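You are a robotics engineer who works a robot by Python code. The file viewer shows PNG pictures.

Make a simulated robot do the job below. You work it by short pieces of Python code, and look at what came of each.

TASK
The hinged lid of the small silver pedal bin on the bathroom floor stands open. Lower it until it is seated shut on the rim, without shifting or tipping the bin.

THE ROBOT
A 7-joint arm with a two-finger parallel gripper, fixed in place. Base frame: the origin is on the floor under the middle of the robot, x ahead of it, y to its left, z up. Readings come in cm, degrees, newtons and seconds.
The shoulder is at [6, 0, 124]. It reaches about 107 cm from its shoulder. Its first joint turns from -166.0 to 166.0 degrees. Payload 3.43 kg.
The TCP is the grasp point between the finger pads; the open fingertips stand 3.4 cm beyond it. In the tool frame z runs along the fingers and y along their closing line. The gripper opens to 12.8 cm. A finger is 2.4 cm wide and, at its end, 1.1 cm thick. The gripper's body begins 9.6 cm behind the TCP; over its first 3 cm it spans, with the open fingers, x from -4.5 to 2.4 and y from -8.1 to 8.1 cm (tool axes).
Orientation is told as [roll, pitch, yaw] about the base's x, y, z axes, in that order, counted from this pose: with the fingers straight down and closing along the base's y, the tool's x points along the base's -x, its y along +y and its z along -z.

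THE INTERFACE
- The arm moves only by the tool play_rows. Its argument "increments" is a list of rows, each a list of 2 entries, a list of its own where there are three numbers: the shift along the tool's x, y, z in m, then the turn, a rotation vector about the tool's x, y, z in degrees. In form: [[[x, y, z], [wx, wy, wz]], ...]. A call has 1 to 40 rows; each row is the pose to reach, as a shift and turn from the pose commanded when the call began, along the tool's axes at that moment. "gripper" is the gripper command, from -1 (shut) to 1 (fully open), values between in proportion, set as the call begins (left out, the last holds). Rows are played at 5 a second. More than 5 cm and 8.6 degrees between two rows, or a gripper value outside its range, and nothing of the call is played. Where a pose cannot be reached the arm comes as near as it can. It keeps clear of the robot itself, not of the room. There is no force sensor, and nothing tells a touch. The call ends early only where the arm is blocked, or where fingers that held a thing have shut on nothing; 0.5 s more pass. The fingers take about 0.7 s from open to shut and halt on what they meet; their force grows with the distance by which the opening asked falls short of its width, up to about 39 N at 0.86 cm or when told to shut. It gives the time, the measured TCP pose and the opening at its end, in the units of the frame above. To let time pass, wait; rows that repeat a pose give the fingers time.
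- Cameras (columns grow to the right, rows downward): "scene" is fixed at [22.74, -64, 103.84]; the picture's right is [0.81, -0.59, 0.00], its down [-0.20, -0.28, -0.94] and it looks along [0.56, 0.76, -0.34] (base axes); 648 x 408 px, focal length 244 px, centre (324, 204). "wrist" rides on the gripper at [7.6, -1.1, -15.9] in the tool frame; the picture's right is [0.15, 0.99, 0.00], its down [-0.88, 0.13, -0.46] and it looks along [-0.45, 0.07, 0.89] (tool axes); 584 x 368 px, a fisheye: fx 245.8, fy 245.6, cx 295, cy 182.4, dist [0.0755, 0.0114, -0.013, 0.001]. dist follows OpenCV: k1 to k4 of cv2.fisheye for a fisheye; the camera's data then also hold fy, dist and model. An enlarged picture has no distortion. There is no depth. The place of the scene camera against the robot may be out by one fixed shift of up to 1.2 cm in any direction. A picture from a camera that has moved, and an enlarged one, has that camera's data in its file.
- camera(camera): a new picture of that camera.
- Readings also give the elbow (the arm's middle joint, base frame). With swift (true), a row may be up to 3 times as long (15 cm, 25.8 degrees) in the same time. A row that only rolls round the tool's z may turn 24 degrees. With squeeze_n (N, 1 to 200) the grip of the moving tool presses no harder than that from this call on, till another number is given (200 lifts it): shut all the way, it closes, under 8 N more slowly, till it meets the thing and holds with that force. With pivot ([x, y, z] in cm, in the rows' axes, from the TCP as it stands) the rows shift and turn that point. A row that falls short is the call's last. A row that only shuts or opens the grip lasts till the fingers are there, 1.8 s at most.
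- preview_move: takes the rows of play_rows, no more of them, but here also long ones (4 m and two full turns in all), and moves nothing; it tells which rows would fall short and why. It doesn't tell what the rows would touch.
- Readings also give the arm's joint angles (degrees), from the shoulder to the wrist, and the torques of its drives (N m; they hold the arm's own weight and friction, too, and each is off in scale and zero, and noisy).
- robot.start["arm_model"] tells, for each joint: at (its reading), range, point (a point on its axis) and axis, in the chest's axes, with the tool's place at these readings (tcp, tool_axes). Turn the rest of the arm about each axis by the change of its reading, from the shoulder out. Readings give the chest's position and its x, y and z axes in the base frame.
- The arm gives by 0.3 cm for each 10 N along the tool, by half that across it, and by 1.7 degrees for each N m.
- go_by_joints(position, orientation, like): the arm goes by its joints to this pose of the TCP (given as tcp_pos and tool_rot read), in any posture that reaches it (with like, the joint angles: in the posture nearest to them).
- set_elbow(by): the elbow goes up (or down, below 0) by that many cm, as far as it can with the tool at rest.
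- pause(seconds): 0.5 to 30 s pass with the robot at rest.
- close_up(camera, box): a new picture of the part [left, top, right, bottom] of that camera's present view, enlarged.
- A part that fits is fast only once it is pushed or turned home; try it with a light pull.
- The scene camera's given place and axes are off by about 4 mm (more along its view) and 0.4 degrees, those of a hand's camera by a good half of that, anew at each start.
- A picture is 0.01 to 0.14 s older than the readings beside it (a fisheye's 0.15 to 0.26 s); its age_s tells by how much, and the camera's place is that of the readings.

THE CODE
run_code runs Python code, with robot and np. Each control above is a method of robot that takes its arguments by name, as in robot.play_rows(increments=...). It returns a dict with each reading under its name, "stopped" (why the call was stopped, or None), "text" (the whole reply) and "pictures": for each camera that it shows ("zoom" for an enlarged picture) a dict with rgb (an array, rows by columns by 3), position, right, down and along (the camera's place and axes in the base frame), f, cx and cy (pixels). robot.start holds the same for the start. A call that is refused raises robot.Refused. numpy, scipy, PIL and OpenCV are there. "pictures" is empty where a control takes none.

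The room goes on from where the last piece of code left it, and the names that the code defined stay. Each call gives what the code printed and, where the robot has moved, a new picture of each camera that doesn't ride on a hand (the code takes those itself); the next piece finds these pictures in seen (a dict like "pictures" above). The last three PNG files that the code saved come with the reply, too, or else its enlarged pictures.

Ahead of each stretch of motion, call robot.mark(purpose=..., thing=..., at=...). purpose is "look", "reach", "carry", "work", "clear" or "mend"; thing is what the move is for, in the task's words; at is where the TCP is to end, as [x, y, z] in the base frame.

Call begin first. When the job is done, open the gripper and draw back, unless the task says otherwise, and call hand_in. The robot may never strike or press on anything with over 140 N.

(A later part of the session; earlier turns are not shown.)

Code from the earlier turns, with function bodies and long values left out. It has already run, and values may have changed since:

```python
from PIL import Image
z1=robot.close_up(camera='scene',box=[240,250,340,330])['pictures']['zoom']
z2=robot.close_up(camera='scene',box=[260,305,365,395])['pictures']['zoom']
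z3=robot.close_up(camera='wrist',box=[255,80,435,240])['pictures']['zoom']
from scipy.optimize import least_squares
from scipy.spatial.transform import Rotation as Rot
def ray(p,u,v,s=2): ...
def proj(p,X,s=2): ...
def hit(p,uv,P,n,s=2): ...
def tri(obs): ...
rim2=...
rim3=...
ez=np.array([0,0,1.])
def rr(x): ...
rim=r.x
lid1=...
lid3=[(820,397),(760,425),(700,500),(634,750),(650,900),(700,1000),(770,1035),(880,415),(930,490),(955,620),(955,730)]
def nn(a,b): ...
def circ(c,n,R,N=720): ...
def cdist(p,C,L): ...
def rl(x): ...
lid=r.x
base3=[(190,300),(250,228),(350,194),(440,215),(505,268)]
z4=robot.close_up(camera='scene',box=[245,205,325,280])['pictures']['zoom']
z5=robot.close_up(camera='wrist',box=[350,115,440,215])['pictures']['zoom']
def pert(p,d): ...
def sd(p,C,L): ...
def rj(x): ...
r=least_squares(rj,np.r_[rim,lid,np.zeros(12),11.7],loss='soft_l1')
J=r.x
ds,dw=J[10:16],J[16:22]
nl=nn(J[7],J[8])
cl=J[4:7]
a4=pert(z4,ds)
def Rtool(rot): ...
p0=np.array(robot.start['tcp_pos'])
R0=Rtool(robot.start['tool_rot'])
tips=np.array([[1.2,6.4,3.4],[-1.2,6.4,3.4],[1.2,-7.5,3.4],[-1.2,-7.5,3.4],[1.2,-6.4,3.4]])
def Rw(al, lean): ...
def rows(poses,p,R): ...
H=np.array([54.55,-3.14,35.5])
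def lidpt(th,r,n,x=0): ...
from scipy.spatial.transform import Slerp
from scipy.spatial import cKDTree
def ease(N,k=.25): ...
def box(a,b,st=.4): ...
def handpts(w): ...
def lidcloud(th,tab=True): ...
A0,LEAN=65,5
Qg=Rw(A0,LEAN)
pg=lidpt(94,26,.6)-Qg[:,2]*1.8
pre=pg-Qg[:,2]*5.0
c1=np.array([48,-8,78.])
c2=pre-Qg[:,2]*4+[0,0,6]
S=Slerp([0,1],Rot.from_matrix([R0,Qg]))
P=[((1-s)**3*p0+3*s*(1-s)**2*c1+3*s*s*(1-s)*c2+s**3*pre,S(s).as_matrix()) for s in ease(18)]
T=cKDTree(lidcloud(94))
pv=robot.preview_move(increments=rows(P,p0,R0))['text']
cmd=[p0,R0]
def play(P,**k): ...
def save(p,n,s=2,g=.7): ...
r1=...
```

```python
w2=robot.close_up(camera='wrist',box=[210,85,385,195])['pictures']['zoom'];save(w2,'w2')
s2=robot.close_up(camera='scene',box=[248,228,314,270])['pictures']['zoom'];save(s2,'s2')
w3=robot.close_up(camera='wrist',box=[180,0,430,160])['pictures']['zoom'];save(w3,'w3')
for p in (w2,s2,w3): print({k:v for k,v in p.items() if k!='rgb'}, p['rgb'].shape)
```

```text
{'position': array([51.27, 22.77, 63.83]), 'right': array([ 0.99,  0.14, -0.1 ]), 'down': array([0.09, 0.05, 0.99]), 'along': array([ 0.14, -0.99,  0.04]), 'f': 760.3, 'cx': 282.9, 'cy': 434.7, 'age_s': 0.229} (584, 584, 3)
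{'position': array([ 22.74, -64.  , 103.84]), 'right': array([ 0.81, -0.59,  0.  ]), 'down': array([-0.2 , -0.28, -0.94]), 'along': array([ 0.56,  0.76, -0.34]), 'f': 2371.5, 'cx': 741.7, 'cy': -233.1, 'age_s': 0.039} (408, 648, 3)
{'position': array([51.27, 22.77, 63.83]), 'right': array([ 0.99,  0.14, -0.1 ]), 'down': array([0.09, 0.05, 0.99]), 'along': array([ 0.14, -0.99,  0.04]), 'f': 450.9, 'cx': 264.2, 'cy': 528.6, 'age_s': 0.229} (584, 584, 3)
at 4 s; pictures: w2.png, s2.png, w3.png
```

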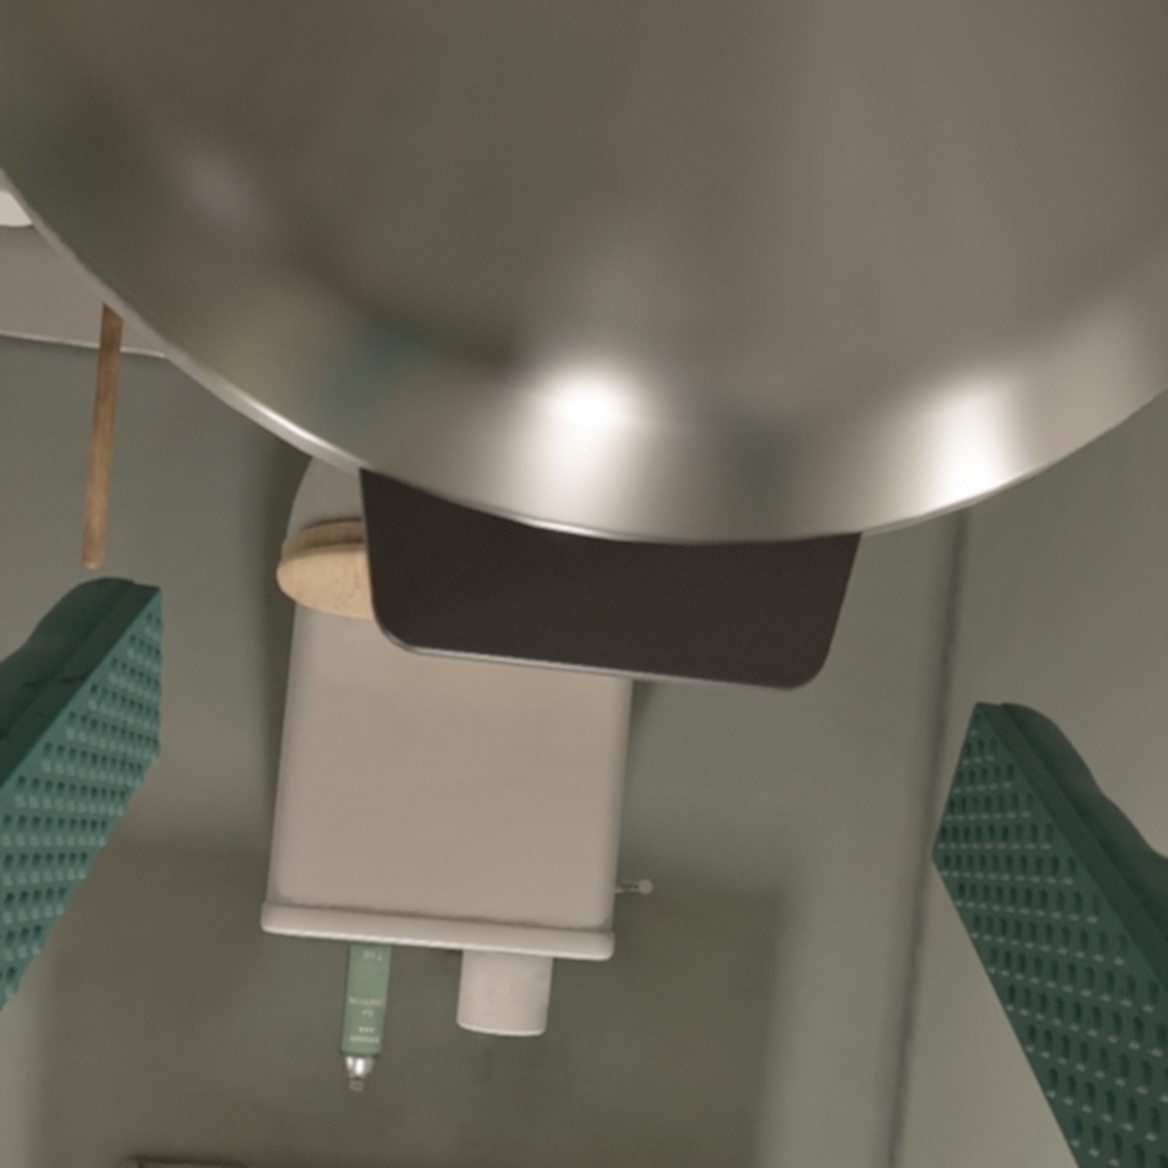

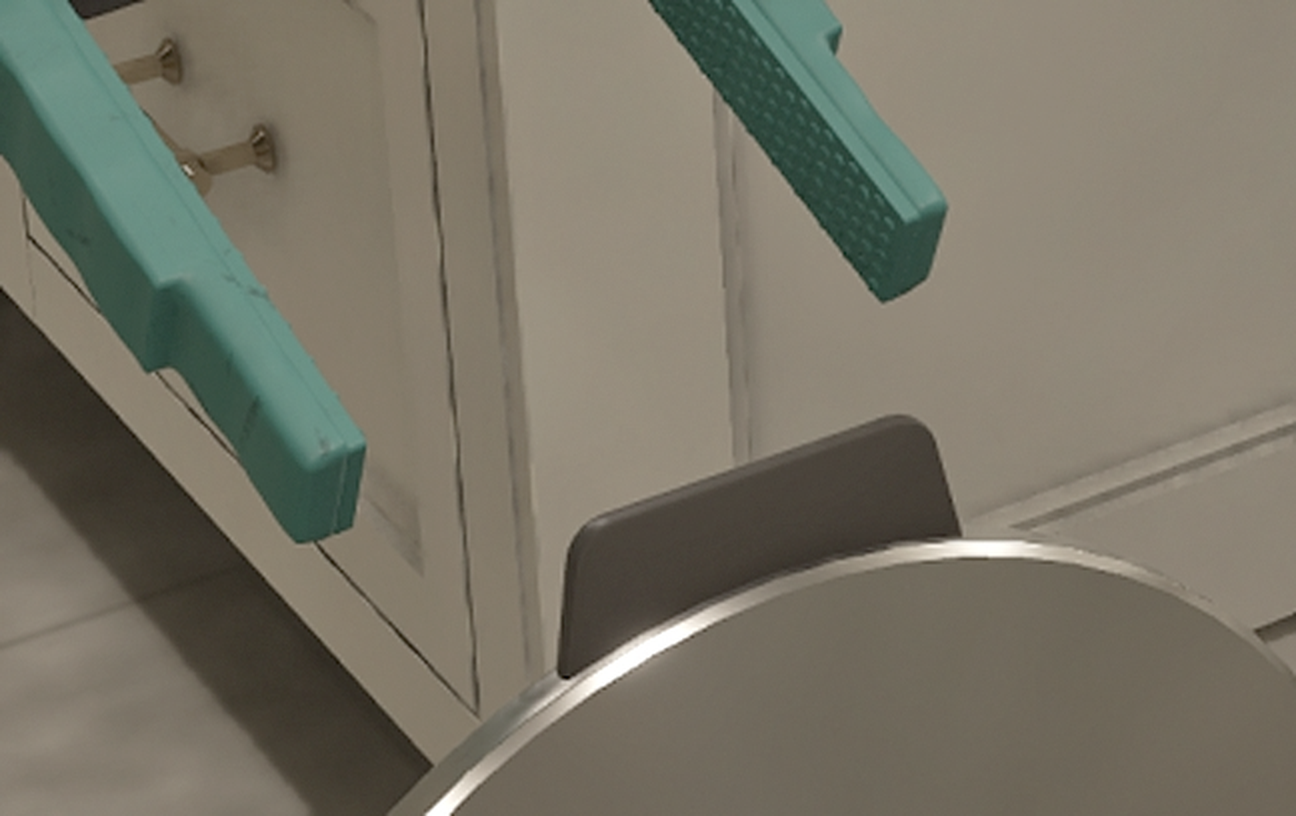

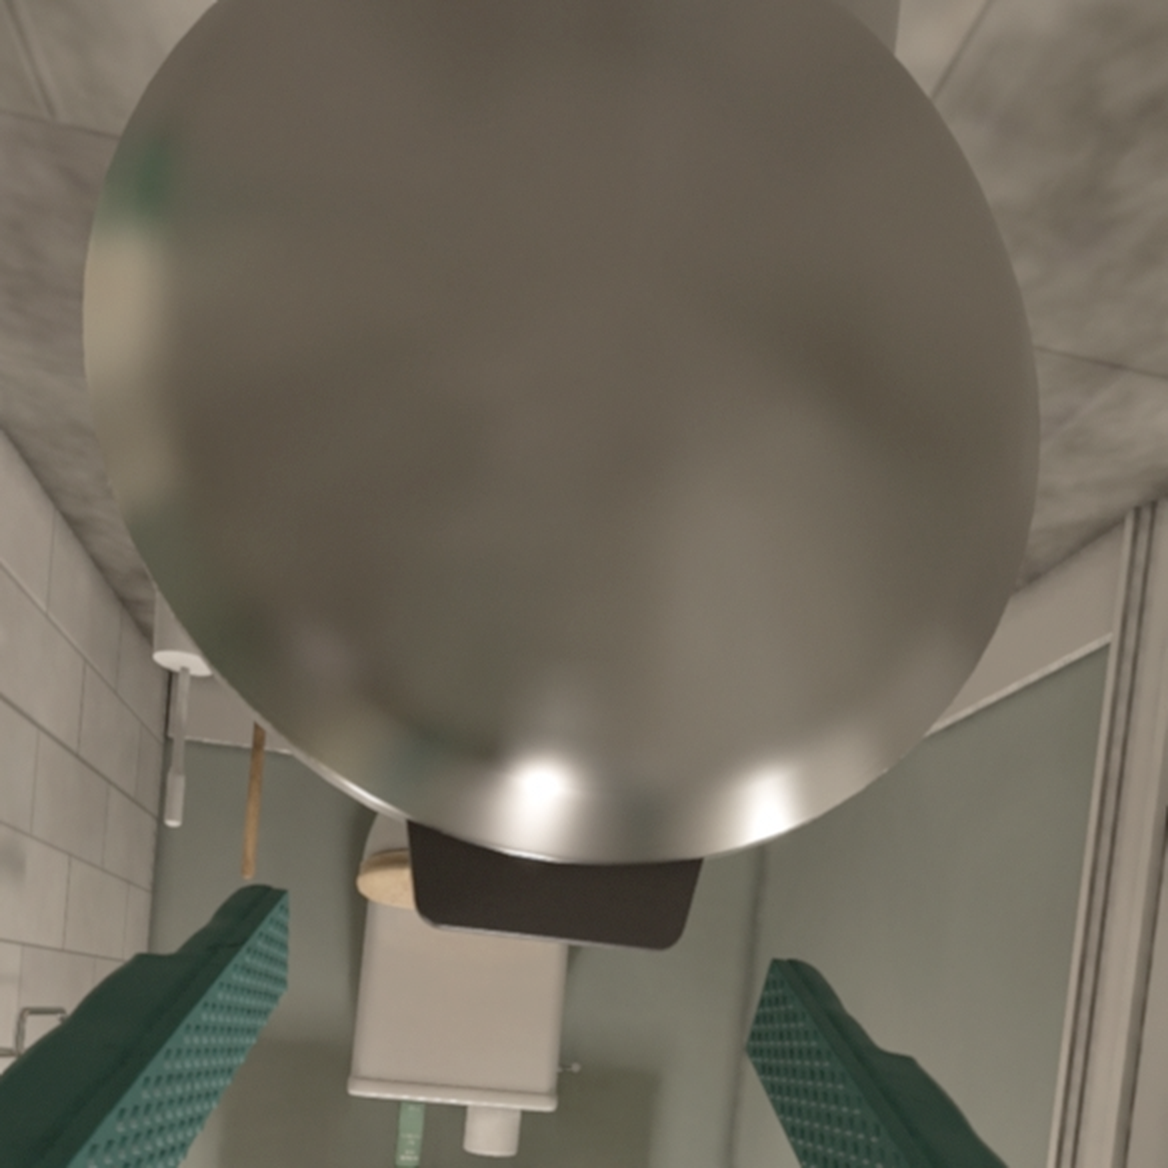

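```python
p1=np.array(r1['tcp_pos']);R1=Rtool(r1['tool_rot']);hw=r1['gripper_width']/2
lidw=[(215,0),(120,135),(83,310),(110,490),(210,665),(295,755),(407,822),(600,864),(703,858),(800,826),(925,738),(1012,598),(1040,440),(1005,240),(930,100),(850,8)]
def pertw(p,d,R):
    return pert(p,np.r_[R@d[:3],R@d[3:]])
def rj(x):
    ds,dw=x[10:16],x[16:22]
    a,b,c=pert(z1,ds),pert(z2,ds),pertw(z3,dw,R0)
    n=nn(x[7],x[8])
    Cr=circ(x[:3],ez,x[3]);Cl=circ(x[4:7],n,x[9]);Cb=circ(np.r_[x[:2],0.5],ez,x[22]);Ct=circ(x[4:7]-n*x[23],n,x[24])
    fx,fz=x[25:27]
    t1=p1+np.array([[fx,-hw,fz],[-fx,-hw,fz],[fx,hw,fz],[-fx,hw,fz]])@R1.T
    t0=p0+np.array([[fx,6.4,fz],[-fx,6.4,fz]])@R0.T
    e1=(proj(pert(s2,ds),t1)-[(353,529),(366,443),(884,303),(907,224)]).ravel()/6
    e2=(proj(pertw(w2,dw,R1),t1)-[(161,587),(160,755),(976,703),(932,858)]).ravel()/5
    e3=(proj(pert(z4,ds),t0)-[(378,401),(485,369)]).ravel()/6
    e4=(proj(pertw(z3,dw,R0),t0)-[(697,592),(655,735)]).ravel()/5
    ax=np.array([np.cos(x[7]),np.sin(x[7]),0])
    return np.r_[np.r_[sd(b,Cr,rim2),sd(c,Cr,rim3),sd(a,Cl,lid1),sd(c,Cl,lid3),proj(a,x[4:7])[0]-[655,408],sd(c,Cb,base3),sd(pertw(w3,dw,R1),Ct,lidw)]/3,e1,e2,e3,e4,ds/[.8,.8,.8,.4,.4,.4],dw/[.25,.25,.25,.25,.25,.25],(x[22]-x[3])/.3,(x[23]-.9)/.2,(x[24]-x[9]-.15)/.1,(x[4:7]-x[:3])@ax/.1]
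x0=np.r_[J,.9,12.3,1.2,3.4];x0[16:22]=0
r=least_squares(rj,x0,loss='soft_l1');K=r.x
print(K[:4],K[4:10],np.degrees(K[7:9]),K[10:16],K[16:22],K[22:]);print(r.fun)
ds,dw=K[10:16],K[16:22]
A,B=pert(s2,ds),pertw(w2,dw,R1)
print('root -x',tri([(A,(559,672)),(B,(360,469))]))
print('tip -x',tri([(A,(580,527)),(B,(388,638))]))
print('tip +x',tri([(A,(920,421)),(B,(815,679))]))
nl=nn(K[7],K[8])
for uv in [(360,469),(374,610),(415,652),(790,688),(827,655),(861,533),(620,540)]: print(hit(B,uv,K[4:7]-.6*nl,nl))
print(tri([(pert(z1,ds),(603,735)),(pertw(z3,dw,R0),(675,530))]),tri([(pert(z1,ds),(765,652)),(pertw(z3,dw,R0),(632,667))]))
print([hit(pertw(z3,dw,R0),uv,np.array([0,0,2.5]),ez) for uv in [(135,288),(122,435),(92,355),(165,368)]])
```

```text
[ 54.99 -15.01  34.92  11.89] [55.05 -1.88 47.59  0.    0.06 12.22] [0.12 3.59] [ 0.29 -0.69  0.71 -0.03 -0.38  0.2 ] [-0.11  0.13  0.42 -0.21 -0.41  0.05] [12.01  0.95 12.35  1.15  3.28]
[ 0.53  0.56 -0.04  0.54 -0.2  -1.68  1.1  -0.4  -0.96  0.43  0.13  0.17
 -0.13 -0.61 -0.42 -0.7   0.46  0.49  0.17 -0.49 -0.26  0.08  0.6  -1.14
 -1.69 -0.45  1.18  1.15  0.32  0.04  0.23  0.42  0.71 -0.42 -0.3  -0.17
  0.76 -0.2  -0.62  0.81  0.39  0.45  0.67 -0.87 -0.65 -0.32  0.03 -0.08
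  0.15  0.28 -0.45 -0.6   0.86  0.16 -0.29 -0.71  0.61  0.28  0.06  0.11
 -0.13 -0.42 -0.23  1.91  0.36  0.03  0.27 -0.21  0.46 -1.14 -0.68  0.8
  0.07  0.21 -0.28  0.05  0.91  0.56 -0.48 -2.15  0.68 -0.73  1.   -0.45
 -0.65  0.44 -0.7   0.    0.33  0.18 -0.29 -0.11  0.31 -0.24  0.13 -0.23
 -0.11 -0.01 -0.19  0.08 -0.26  0.05 -0.91  0.11  0.37 -0.86  0.89 -0.08
 -0.96  0.5  -0.46  0.54  1.68 -0.84 -1.66  0.2   0.38  0.23 -0.17  0.96]
root -x (array([51.21, -0.2 , 59.26]), [np.float64(0.01149899034095806), np.float64(0.011498990340969174)])
tip -x (array([51.86,  0.06, 61.68]), [np.float64(0.02097536314063124), np.float64(0.020975363140651498)])
tip +x (array([58.32, -0.09, 61.57]), [np.float64(0.019560281527151117), np.float64(0.019560281527151387)])
[51.22 -0.56 59.2 ]
[51.61 -0.43 61.24]
[52.26 -0.4  61.79]
[58.02 -0.39 61.71]
[58.56 -0.42 61.14]
[58.93 -0.54 59.2 ]
[55.18 -0.52 59.77]
(array([51.59, -3.29, 36.44]), [np.float64(0.10508722144526923), np.float64(0.10508722144526535)]) (array([58.23, -3.38, 36.48]), [np.float64(0.08403416863781775), np.float64(0.08403416863780899)])
[array([ 50.67, -30.05,   2.5 ]), array([ 60.4 , -29.87,   2.5 ]), array([ 55.34, -32.39,   2.5 ]), array([ 55.5 , -27.52,   2.5 ])]
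at 4 s; pictures: none, as the robot has not moved
```

```python
H=np.array([55.07,-2.62,35.28]);TH0=93.6
LEAN=8;A0=72;A1=10
Pc=np.array([55.08,-0.15,60.3]);off=np.array([0.88,0,1.4])
t=np.radians(TH0);rP=(Pc-H)@[0,-np.cos(t),np.sin(t)];nP=(Pc-H)@[0,np.sin(t),np.cos(t)];print(rP,nP)
def arc(th):
    Q=Rw(A1+(A0-A1)*th/TH0,LEAN);return lidpt(th,rP,nP)-Q@off,Q
pg,Qg=arc(TH0)
PA=[arc(th) for th in np.linspace(TH0,-1.5,14)]
print(pg,PA[-1][0],[round(float(np.linalg.norm(q-Q[:,2]*25.1-[5.97,.04,124.14])),1) for q,Q in PA])
pv=robot.preview_move(increments=rows(PA,*cmd))['text'];print(pv)
for th in (TH0,45,0):
    q,Q=arc(th);print(th,cKDTree(lidcloud(th,False)).query(q+handpts(7.4)@Q.T)[0].min())
S=Slerp([0,1],Rot.from_matrix([cmd[1],Qg]))
P=[(cmd[0]+(pg-cmd[0])*s,S(s).as_matrix()) for s in ease(6,.4)]
T=cKDTree(lidcloud(TH0));cl=[round(float(T.query(q+handpts(9)@Q.T)[0].min()),2) for q,Q in P];print(cl)
if 'every row' in pv and min(cl)>.35:
    robot.mark(purpose='reach',thing='hinged lid of the pedal bin (its tab)',at=pg.tolist())
    r2=play(P,gripper=0.42)
    w4=robot.close_up(camera='wrist',box=[215,95,385,225])['pictures']['zoom'];save(w4,'w4')
    s4=robot.close_up(camera='scene',box=[252,232,318,274])['pictures']['zoom'];save(s4,'s4')
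```

```text
25.125721328512753 0.8941072205944155
[54.88  0.9  61.57] [ 54.88 -28.41  37.02] [75.3, 72.5, 70.2, 68.5, 67.4, 66.9, 67.0, 67.8, 69.1, 70.8, 73.0, 75.5, 78.2, 81.1]
every row is in reach
93.6 0.4023254775393051
45 0.728044393647379
0 0.739551450923607
[2.38, 1.62, 0.68, 0.71, 0.62, 0.55]
clock: 5.8
tcp_pos: [54.85, 0.93, 61.41]
tool_rot: [8.1, -71.8, -90.2]
gripper_width: 9.12
joint angles: [-60.4, 57.3, 129.4, 59.8, 9.6, 58.5, -42.5]
joint torques: [-1.53, 25.32, -7.51, 2.0, -0.5, 1.24, -0.34]
elbow: [26.29, 29.15, 98.33]
joints allow a turn about the tool's z of: [240.0, -140.0]
chest position: [5.97, 0.04, 124.14]
chest axes: [[1.0, 0.0, 0.0001], [0.0, 1.0, -0.0001], [-0.0001, 0.0001, 1.0]]
at 6 s; pictures: scene, w4.png, s4.png
```

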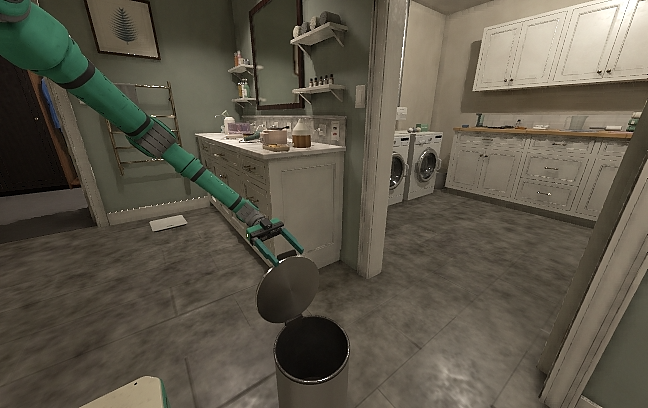

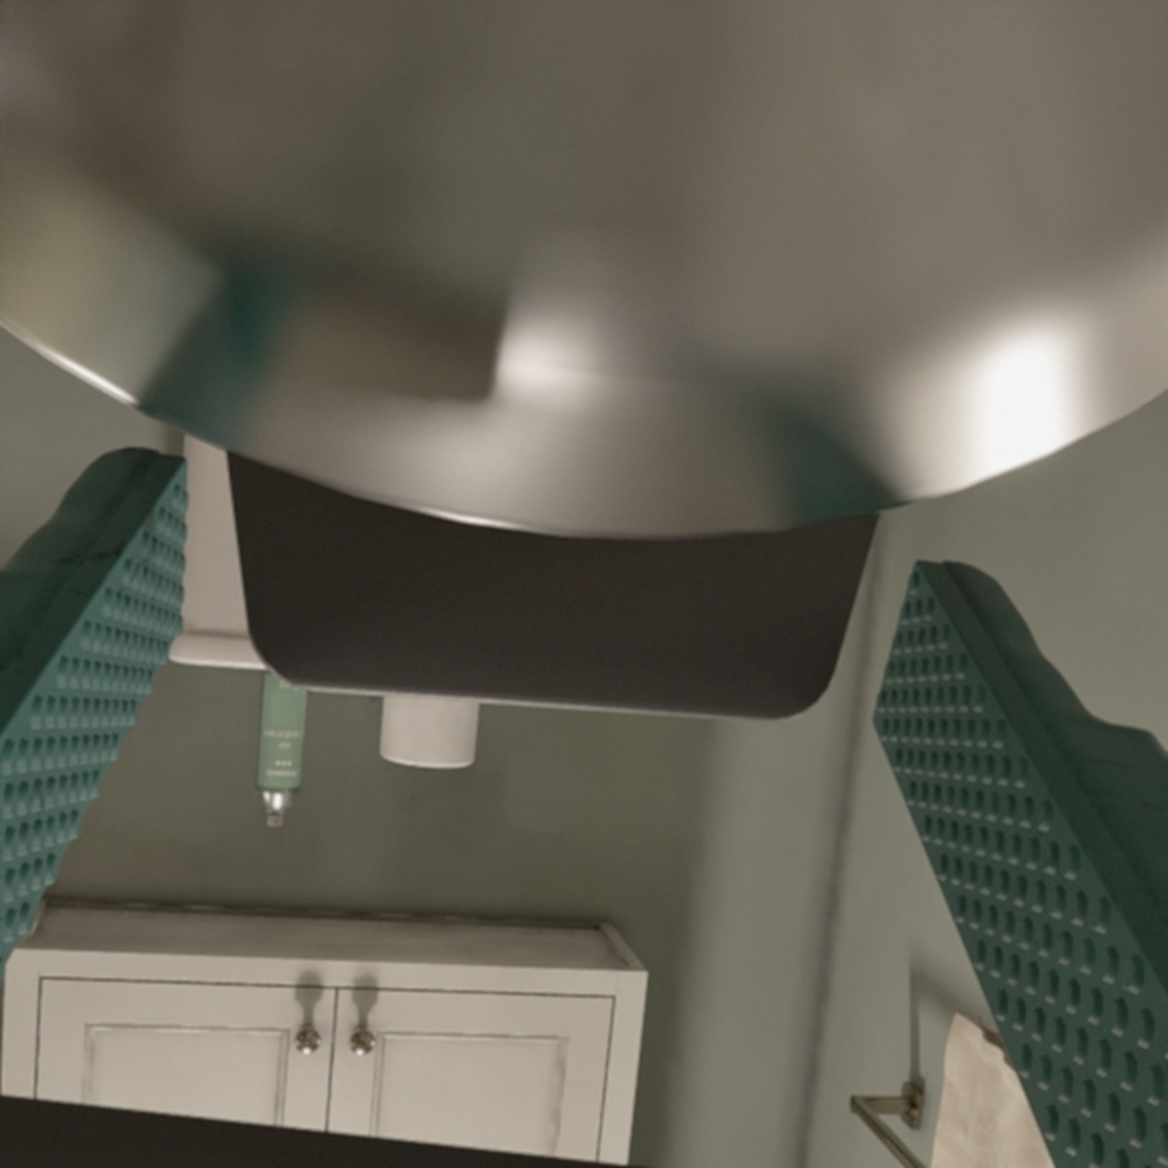

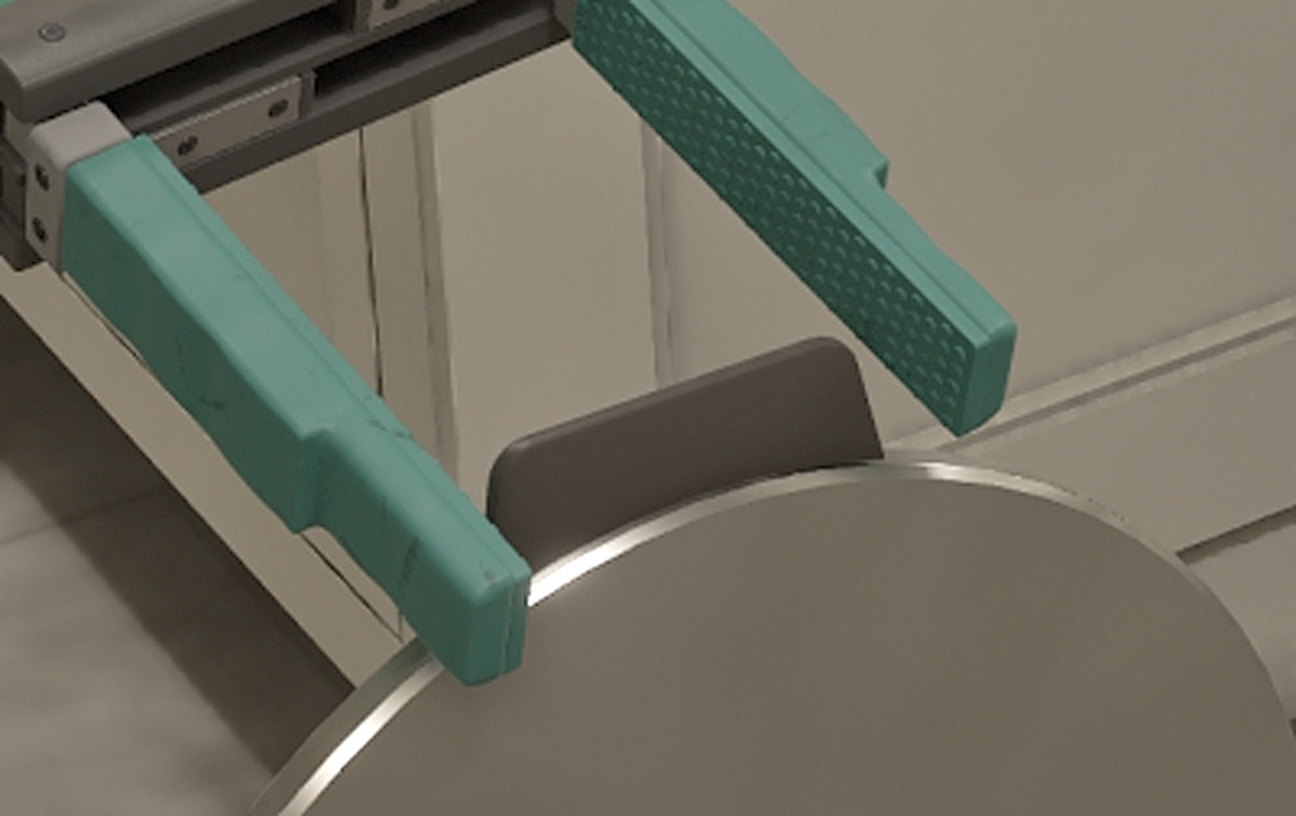

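```python
r3=play([tuple(cmd)],gripper=-1,squeeze_n=4)
w5=robot.close_up(camera='wrist',box=[215,95,385,225])['pictures']['zoom'];save(w5,'w5')
s5=robot.close_up(camera='scene',box=[252,232,318,274])['pictures']['zoom'];save(s5,'s5')
b5=robot.close_up(camera='scene',box=[260,305,365,395])['pictures']['zoom'];save(b5,'b5')
```

```text
clock: 8.0
tcp_pos: [54.75, 0.74, 61.44]
tool_rot: [7.1, -72.1, -89.3]
gripper_width: 7.49
joint angles: [-60.3, 57.1, 129.3, 59.5, 9.5, 58.9, -42.7]
joint torques: [-0.47, 25.49, -8.74, 0.96, -0.85, 0.71, -0.41]
elbow: [25.89, 28.97, 98.27]
joints allow a turn about the tool's z of: [240.0, -140.0]
chest position: [5.96, 0.05, 124.14]
chest axes: [[1.0, 0.0, 0.0001], [0.0, 1.0, -0.0001], [-0.0001, 0.0001, 1.0]]
at 8 s; pictures: scene, w5.png, s5.png, b5.png
```

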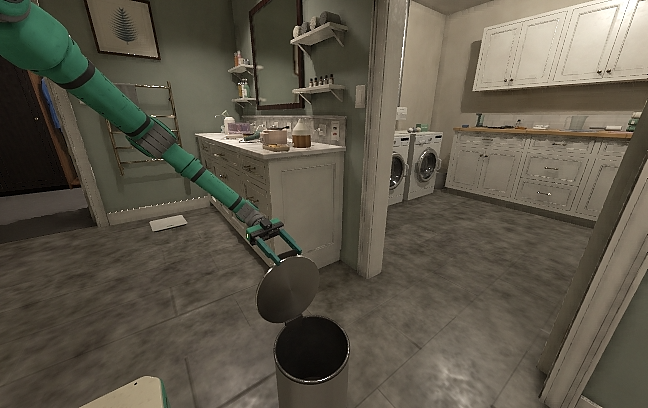

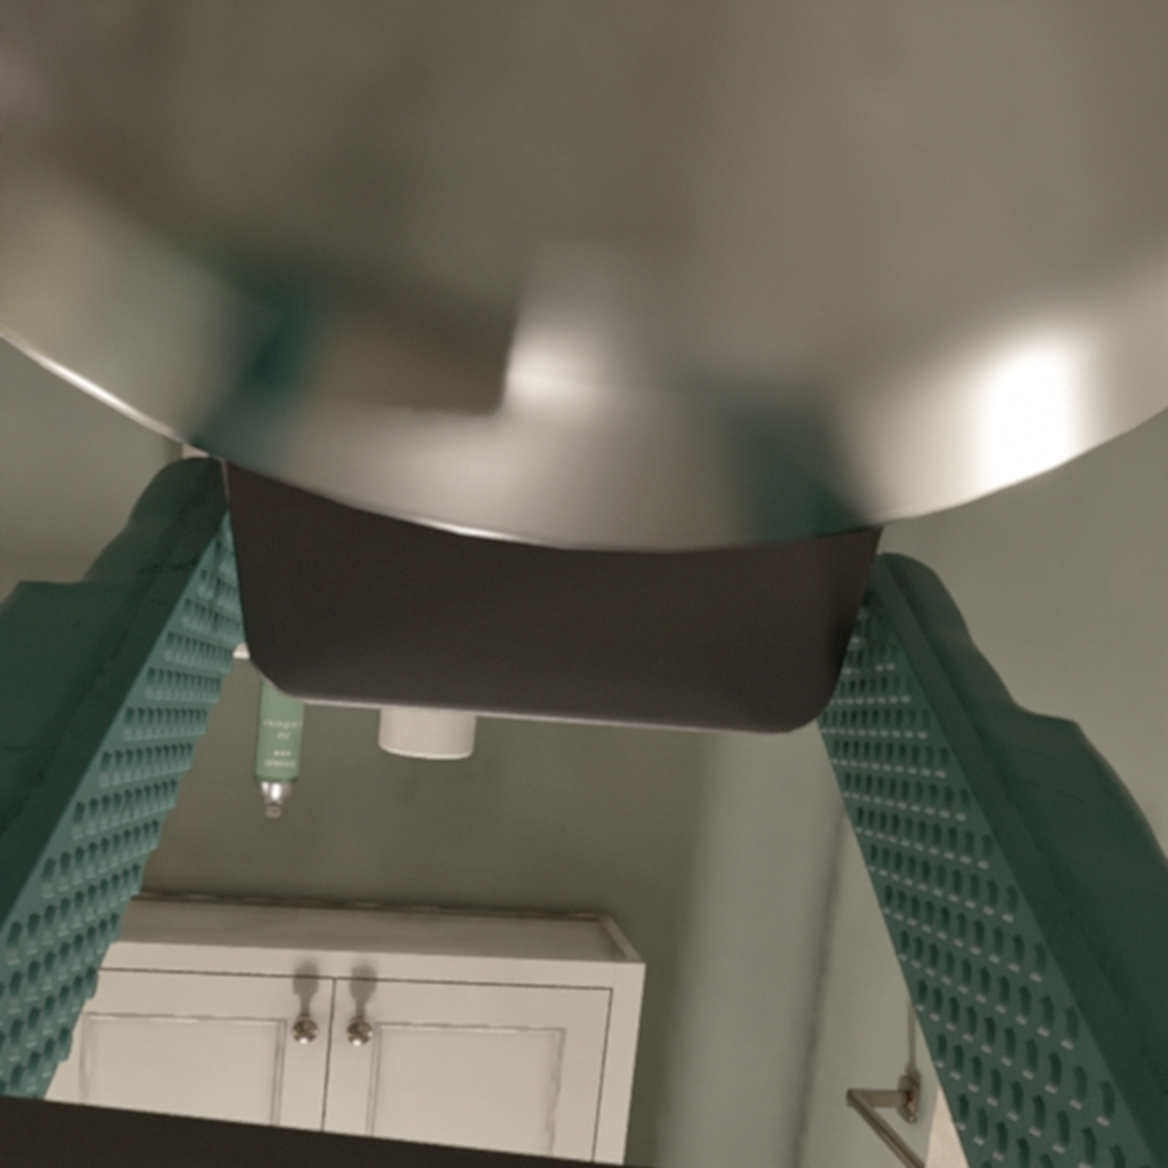

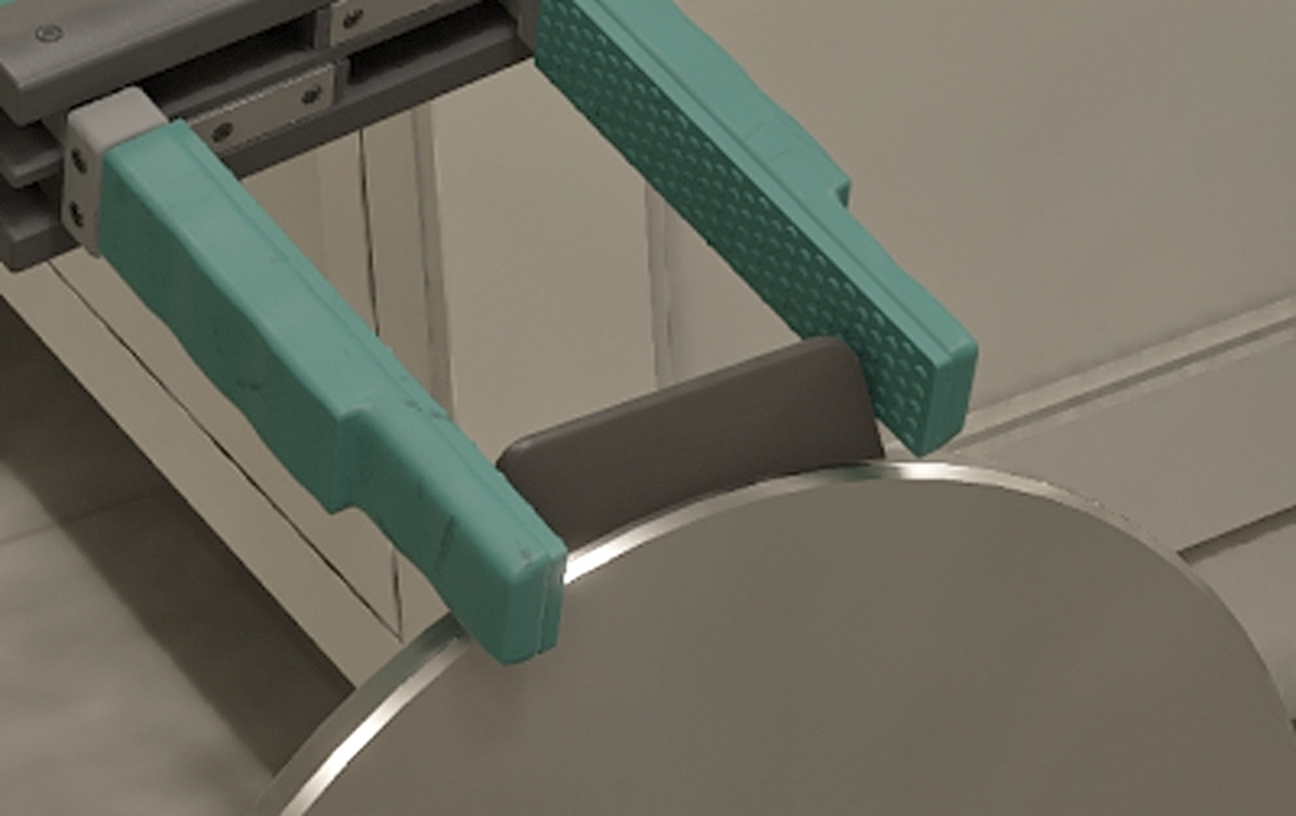

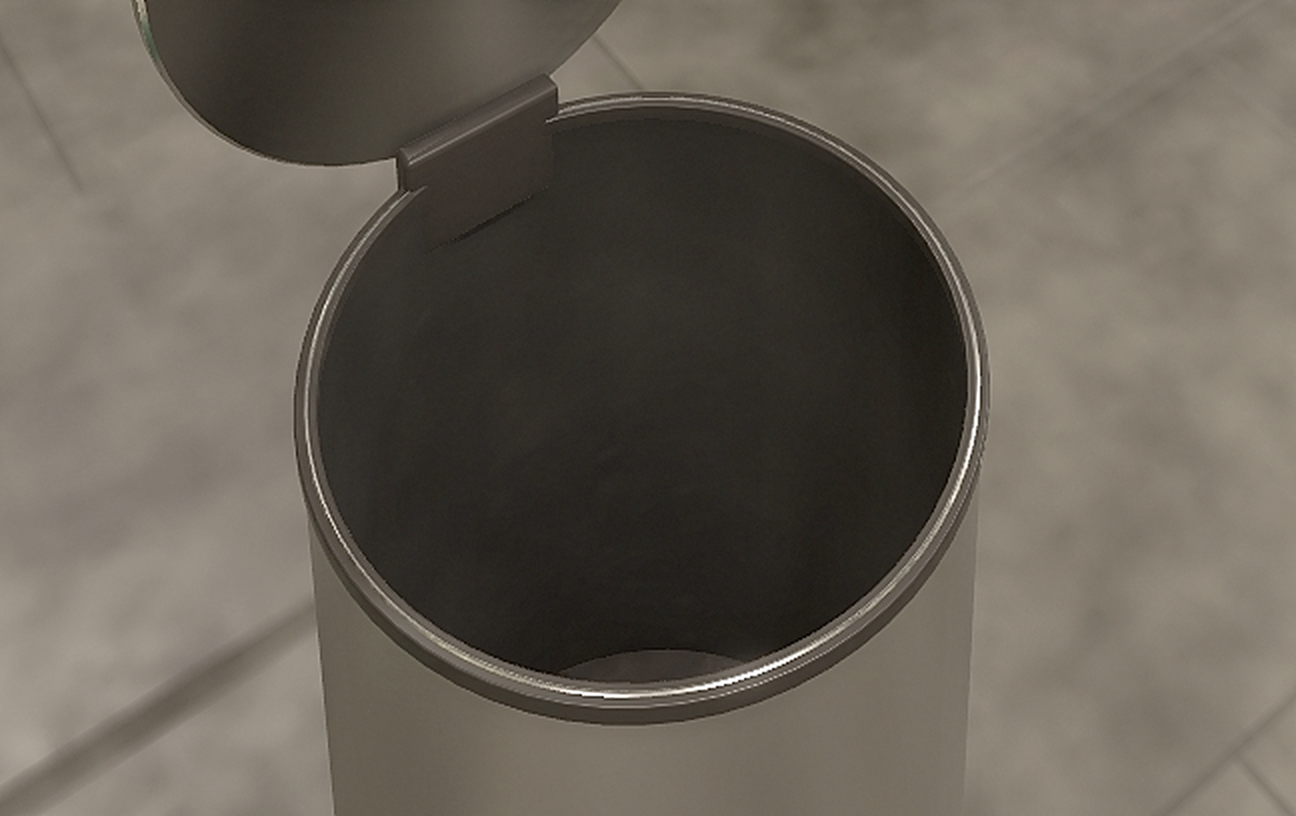

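```python
robot.mark(purpose='work',thing='hinged lid of the pedal bin',at=arc(0)[0].tolist())
r4=play([arc(TH0+(52-TH0)*s) for s in ease(15,.25)])
print(cmd[0])
w6=robot.close_up(camera='wrist',box=[215,95,385,225])['pictures']['zoom'];save(w6,'w6')
s6=robot.close_up(camera='scene',box=[260,260,360,340])['pictures']['zoom'];save(s6,'s6')
b6=robot.close_up(camera='scene',box=[260,305,365,395])['pictures']['zoom'];save(b6,'b6')
```

```text
clock: 11.3
tcp_pos: [54.73, -17.13, 57.23]
tool_rot: [8.1, -44.4, -90.0]
gripper_width: 7.45
joint angles: [-37.7, 67.6, 139.1, 83.3, 11.4, 7.9, -59.3]
joint torques: [-1.01, 26.85, -10.22, 1.01, -0.04, 0.1, -0.4]
elbow: [38.48, 21.76, 104.74]
joints allow a turn about the tool's z of: [280.0, -170.0]
chest position: [5.97, 0.04, 124.14]
chest axes: [[1.0, -0.0001, 0.0001], [0.0001, 1.0, 0.0], [-0.0001, 0.0, 1.0]]
[ 54.88 -17.04  57.24]
at 11 s; pictures: scene, w6.png, s6.png, b6.png
```

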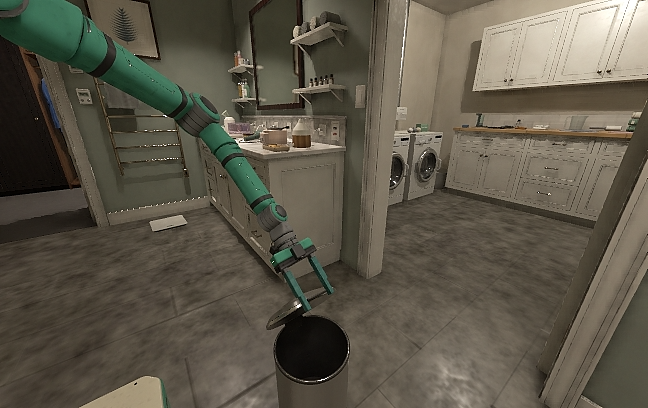

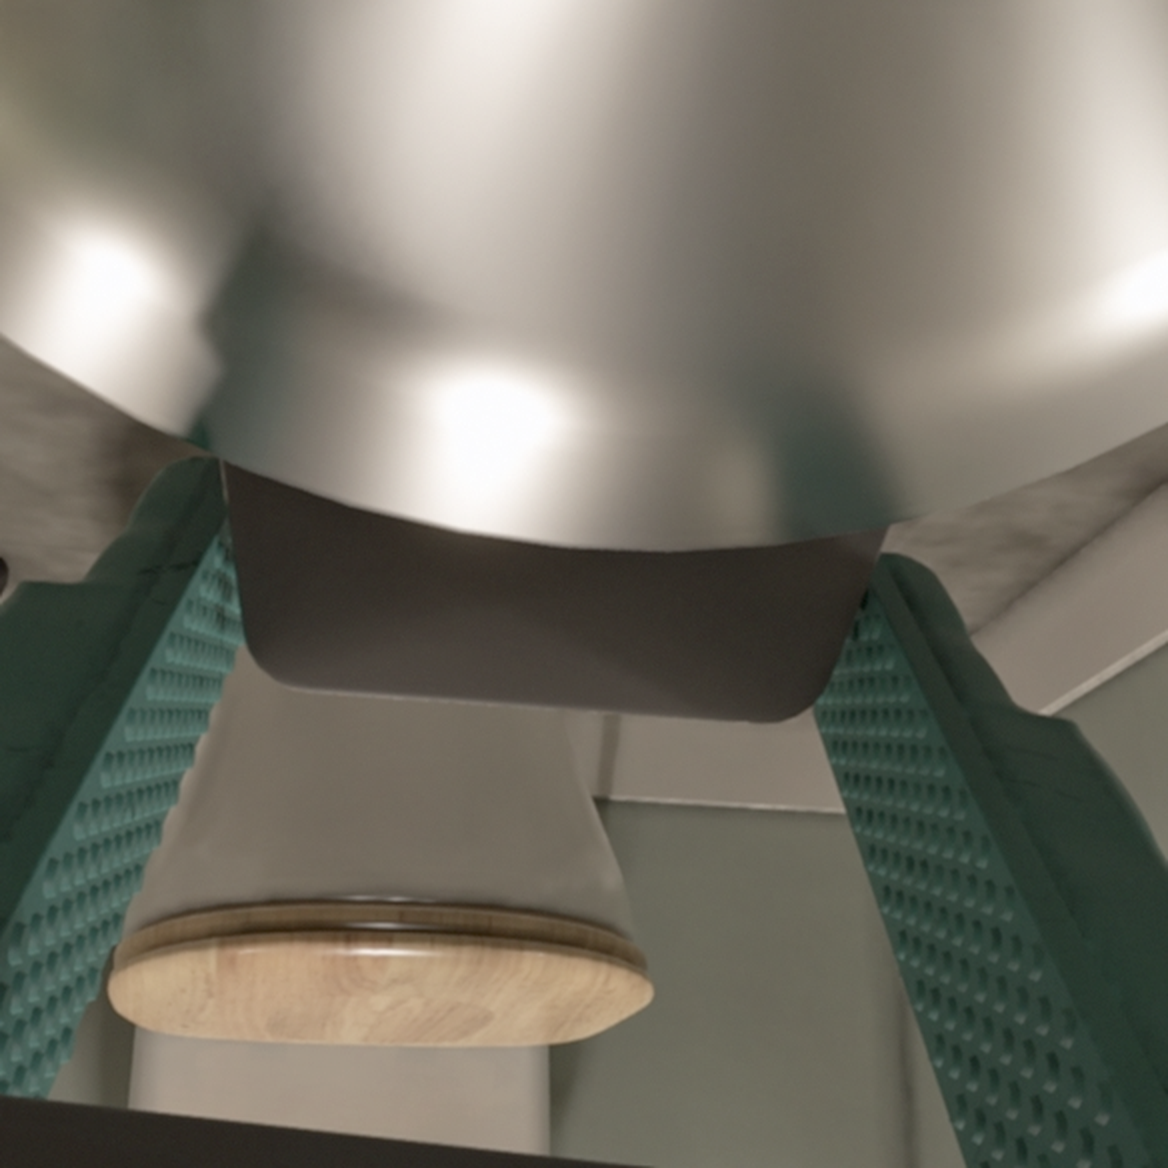

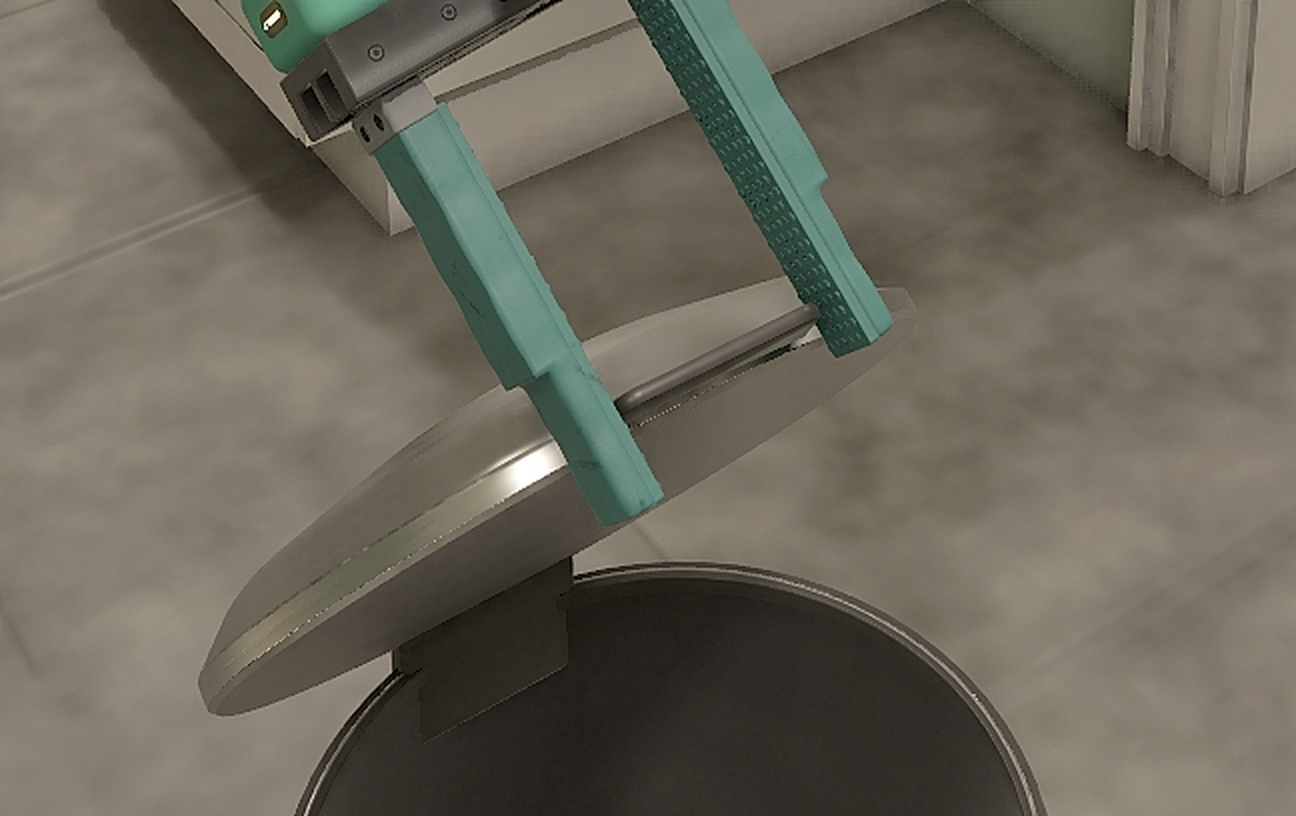

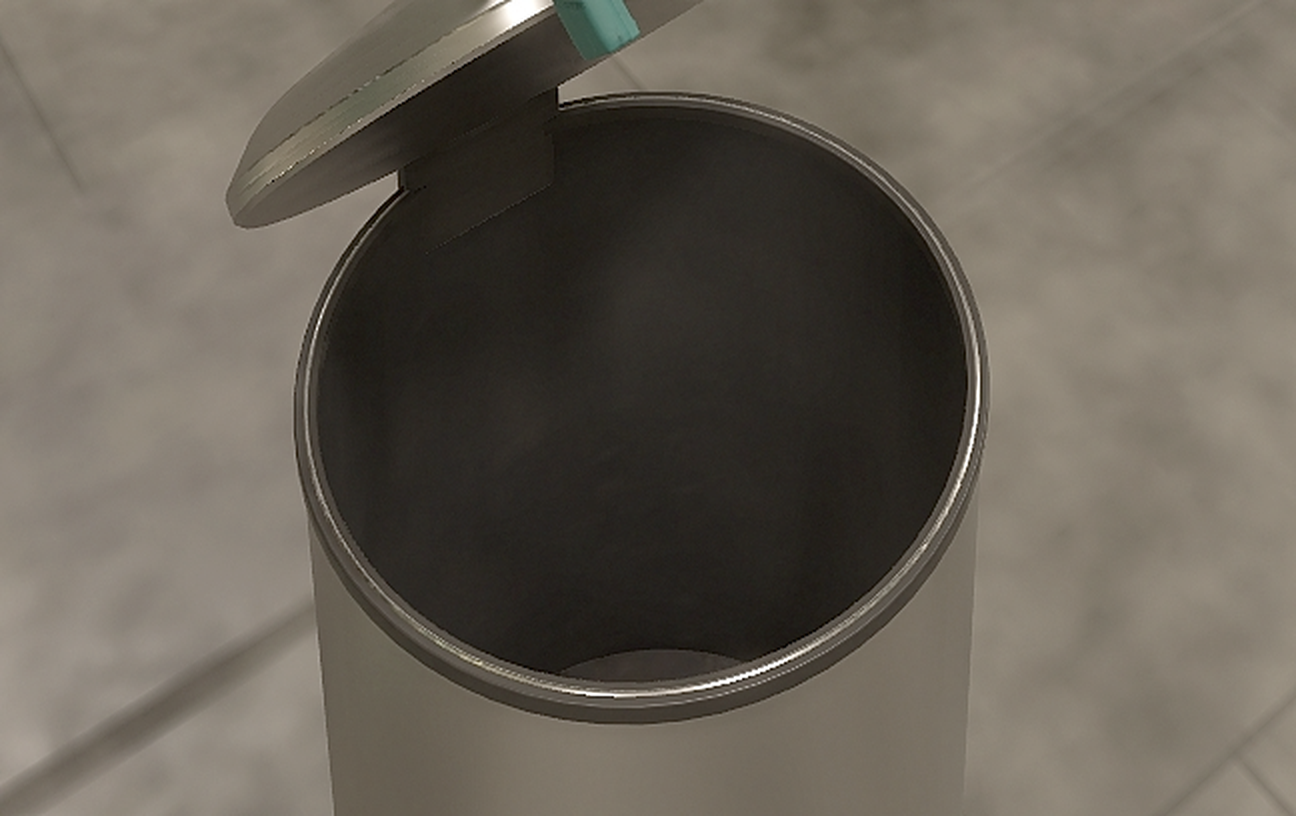

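```python
N=21;t=(np.arange(N)+.5)/N;v=np.minimum(1,np.minimum(t/.18,(1-t)/.4));s=np.cumsum(v);s/=s[-1]
P=[arc(52+(-0.4-52)*k) for k in s]
pv=robot.preview_move(increments=rows(P,*cmd))['text'];print(pv)
if 'every row' in pv:
    robot.mark(purpose='work',thing='hinged lid of the pedal bin',at=P[-1][0].tolist())
    r5=play(P);print(cmd[0])
    w7=robot.close_up(camera='wrist',box=[215,95,385,225])['pictures']['zoom'];save(w7,'w7')
    s7=robot.close_up(camera='scene',box=[285,352,365,402])['pictures']['zoom'];save(s7,'s7')
    b7=robot.close_up(camera='scene',box=[260,305,365,395])['pictures']['zoom'];save(b7,'b7')
```

```text
every row is in reach
clock: 15.7
tcp_pos: [54.85, -28.4, 37.53]
tool_rot: [8.0, -10.1, -89.6]
gripper_width: 7.47
joint angles: [7.2, 48.2, 128.1, 35.7, -84.2, -23.3, 26.5]
joint torques: [-3.23, 27.85, -4.51, -3.12, 0.7, 0.23, -0.3]
elbow: [36.18, -6.65, 93.04]
joints allow a turn about the tool's z of: [140.0, -210.0]
chest position: [5.97, 0.03, 124.14]
chest axes: [[1.0, -0.0001, 0.0001], [0.0001, 1.0, 0.0001], [-0.0001, -0.0001, 1.0]]
[ 54.88 -28.38  37.51]
at 16 s; pictures: scene, w7.png, s7.png, b7.png
```

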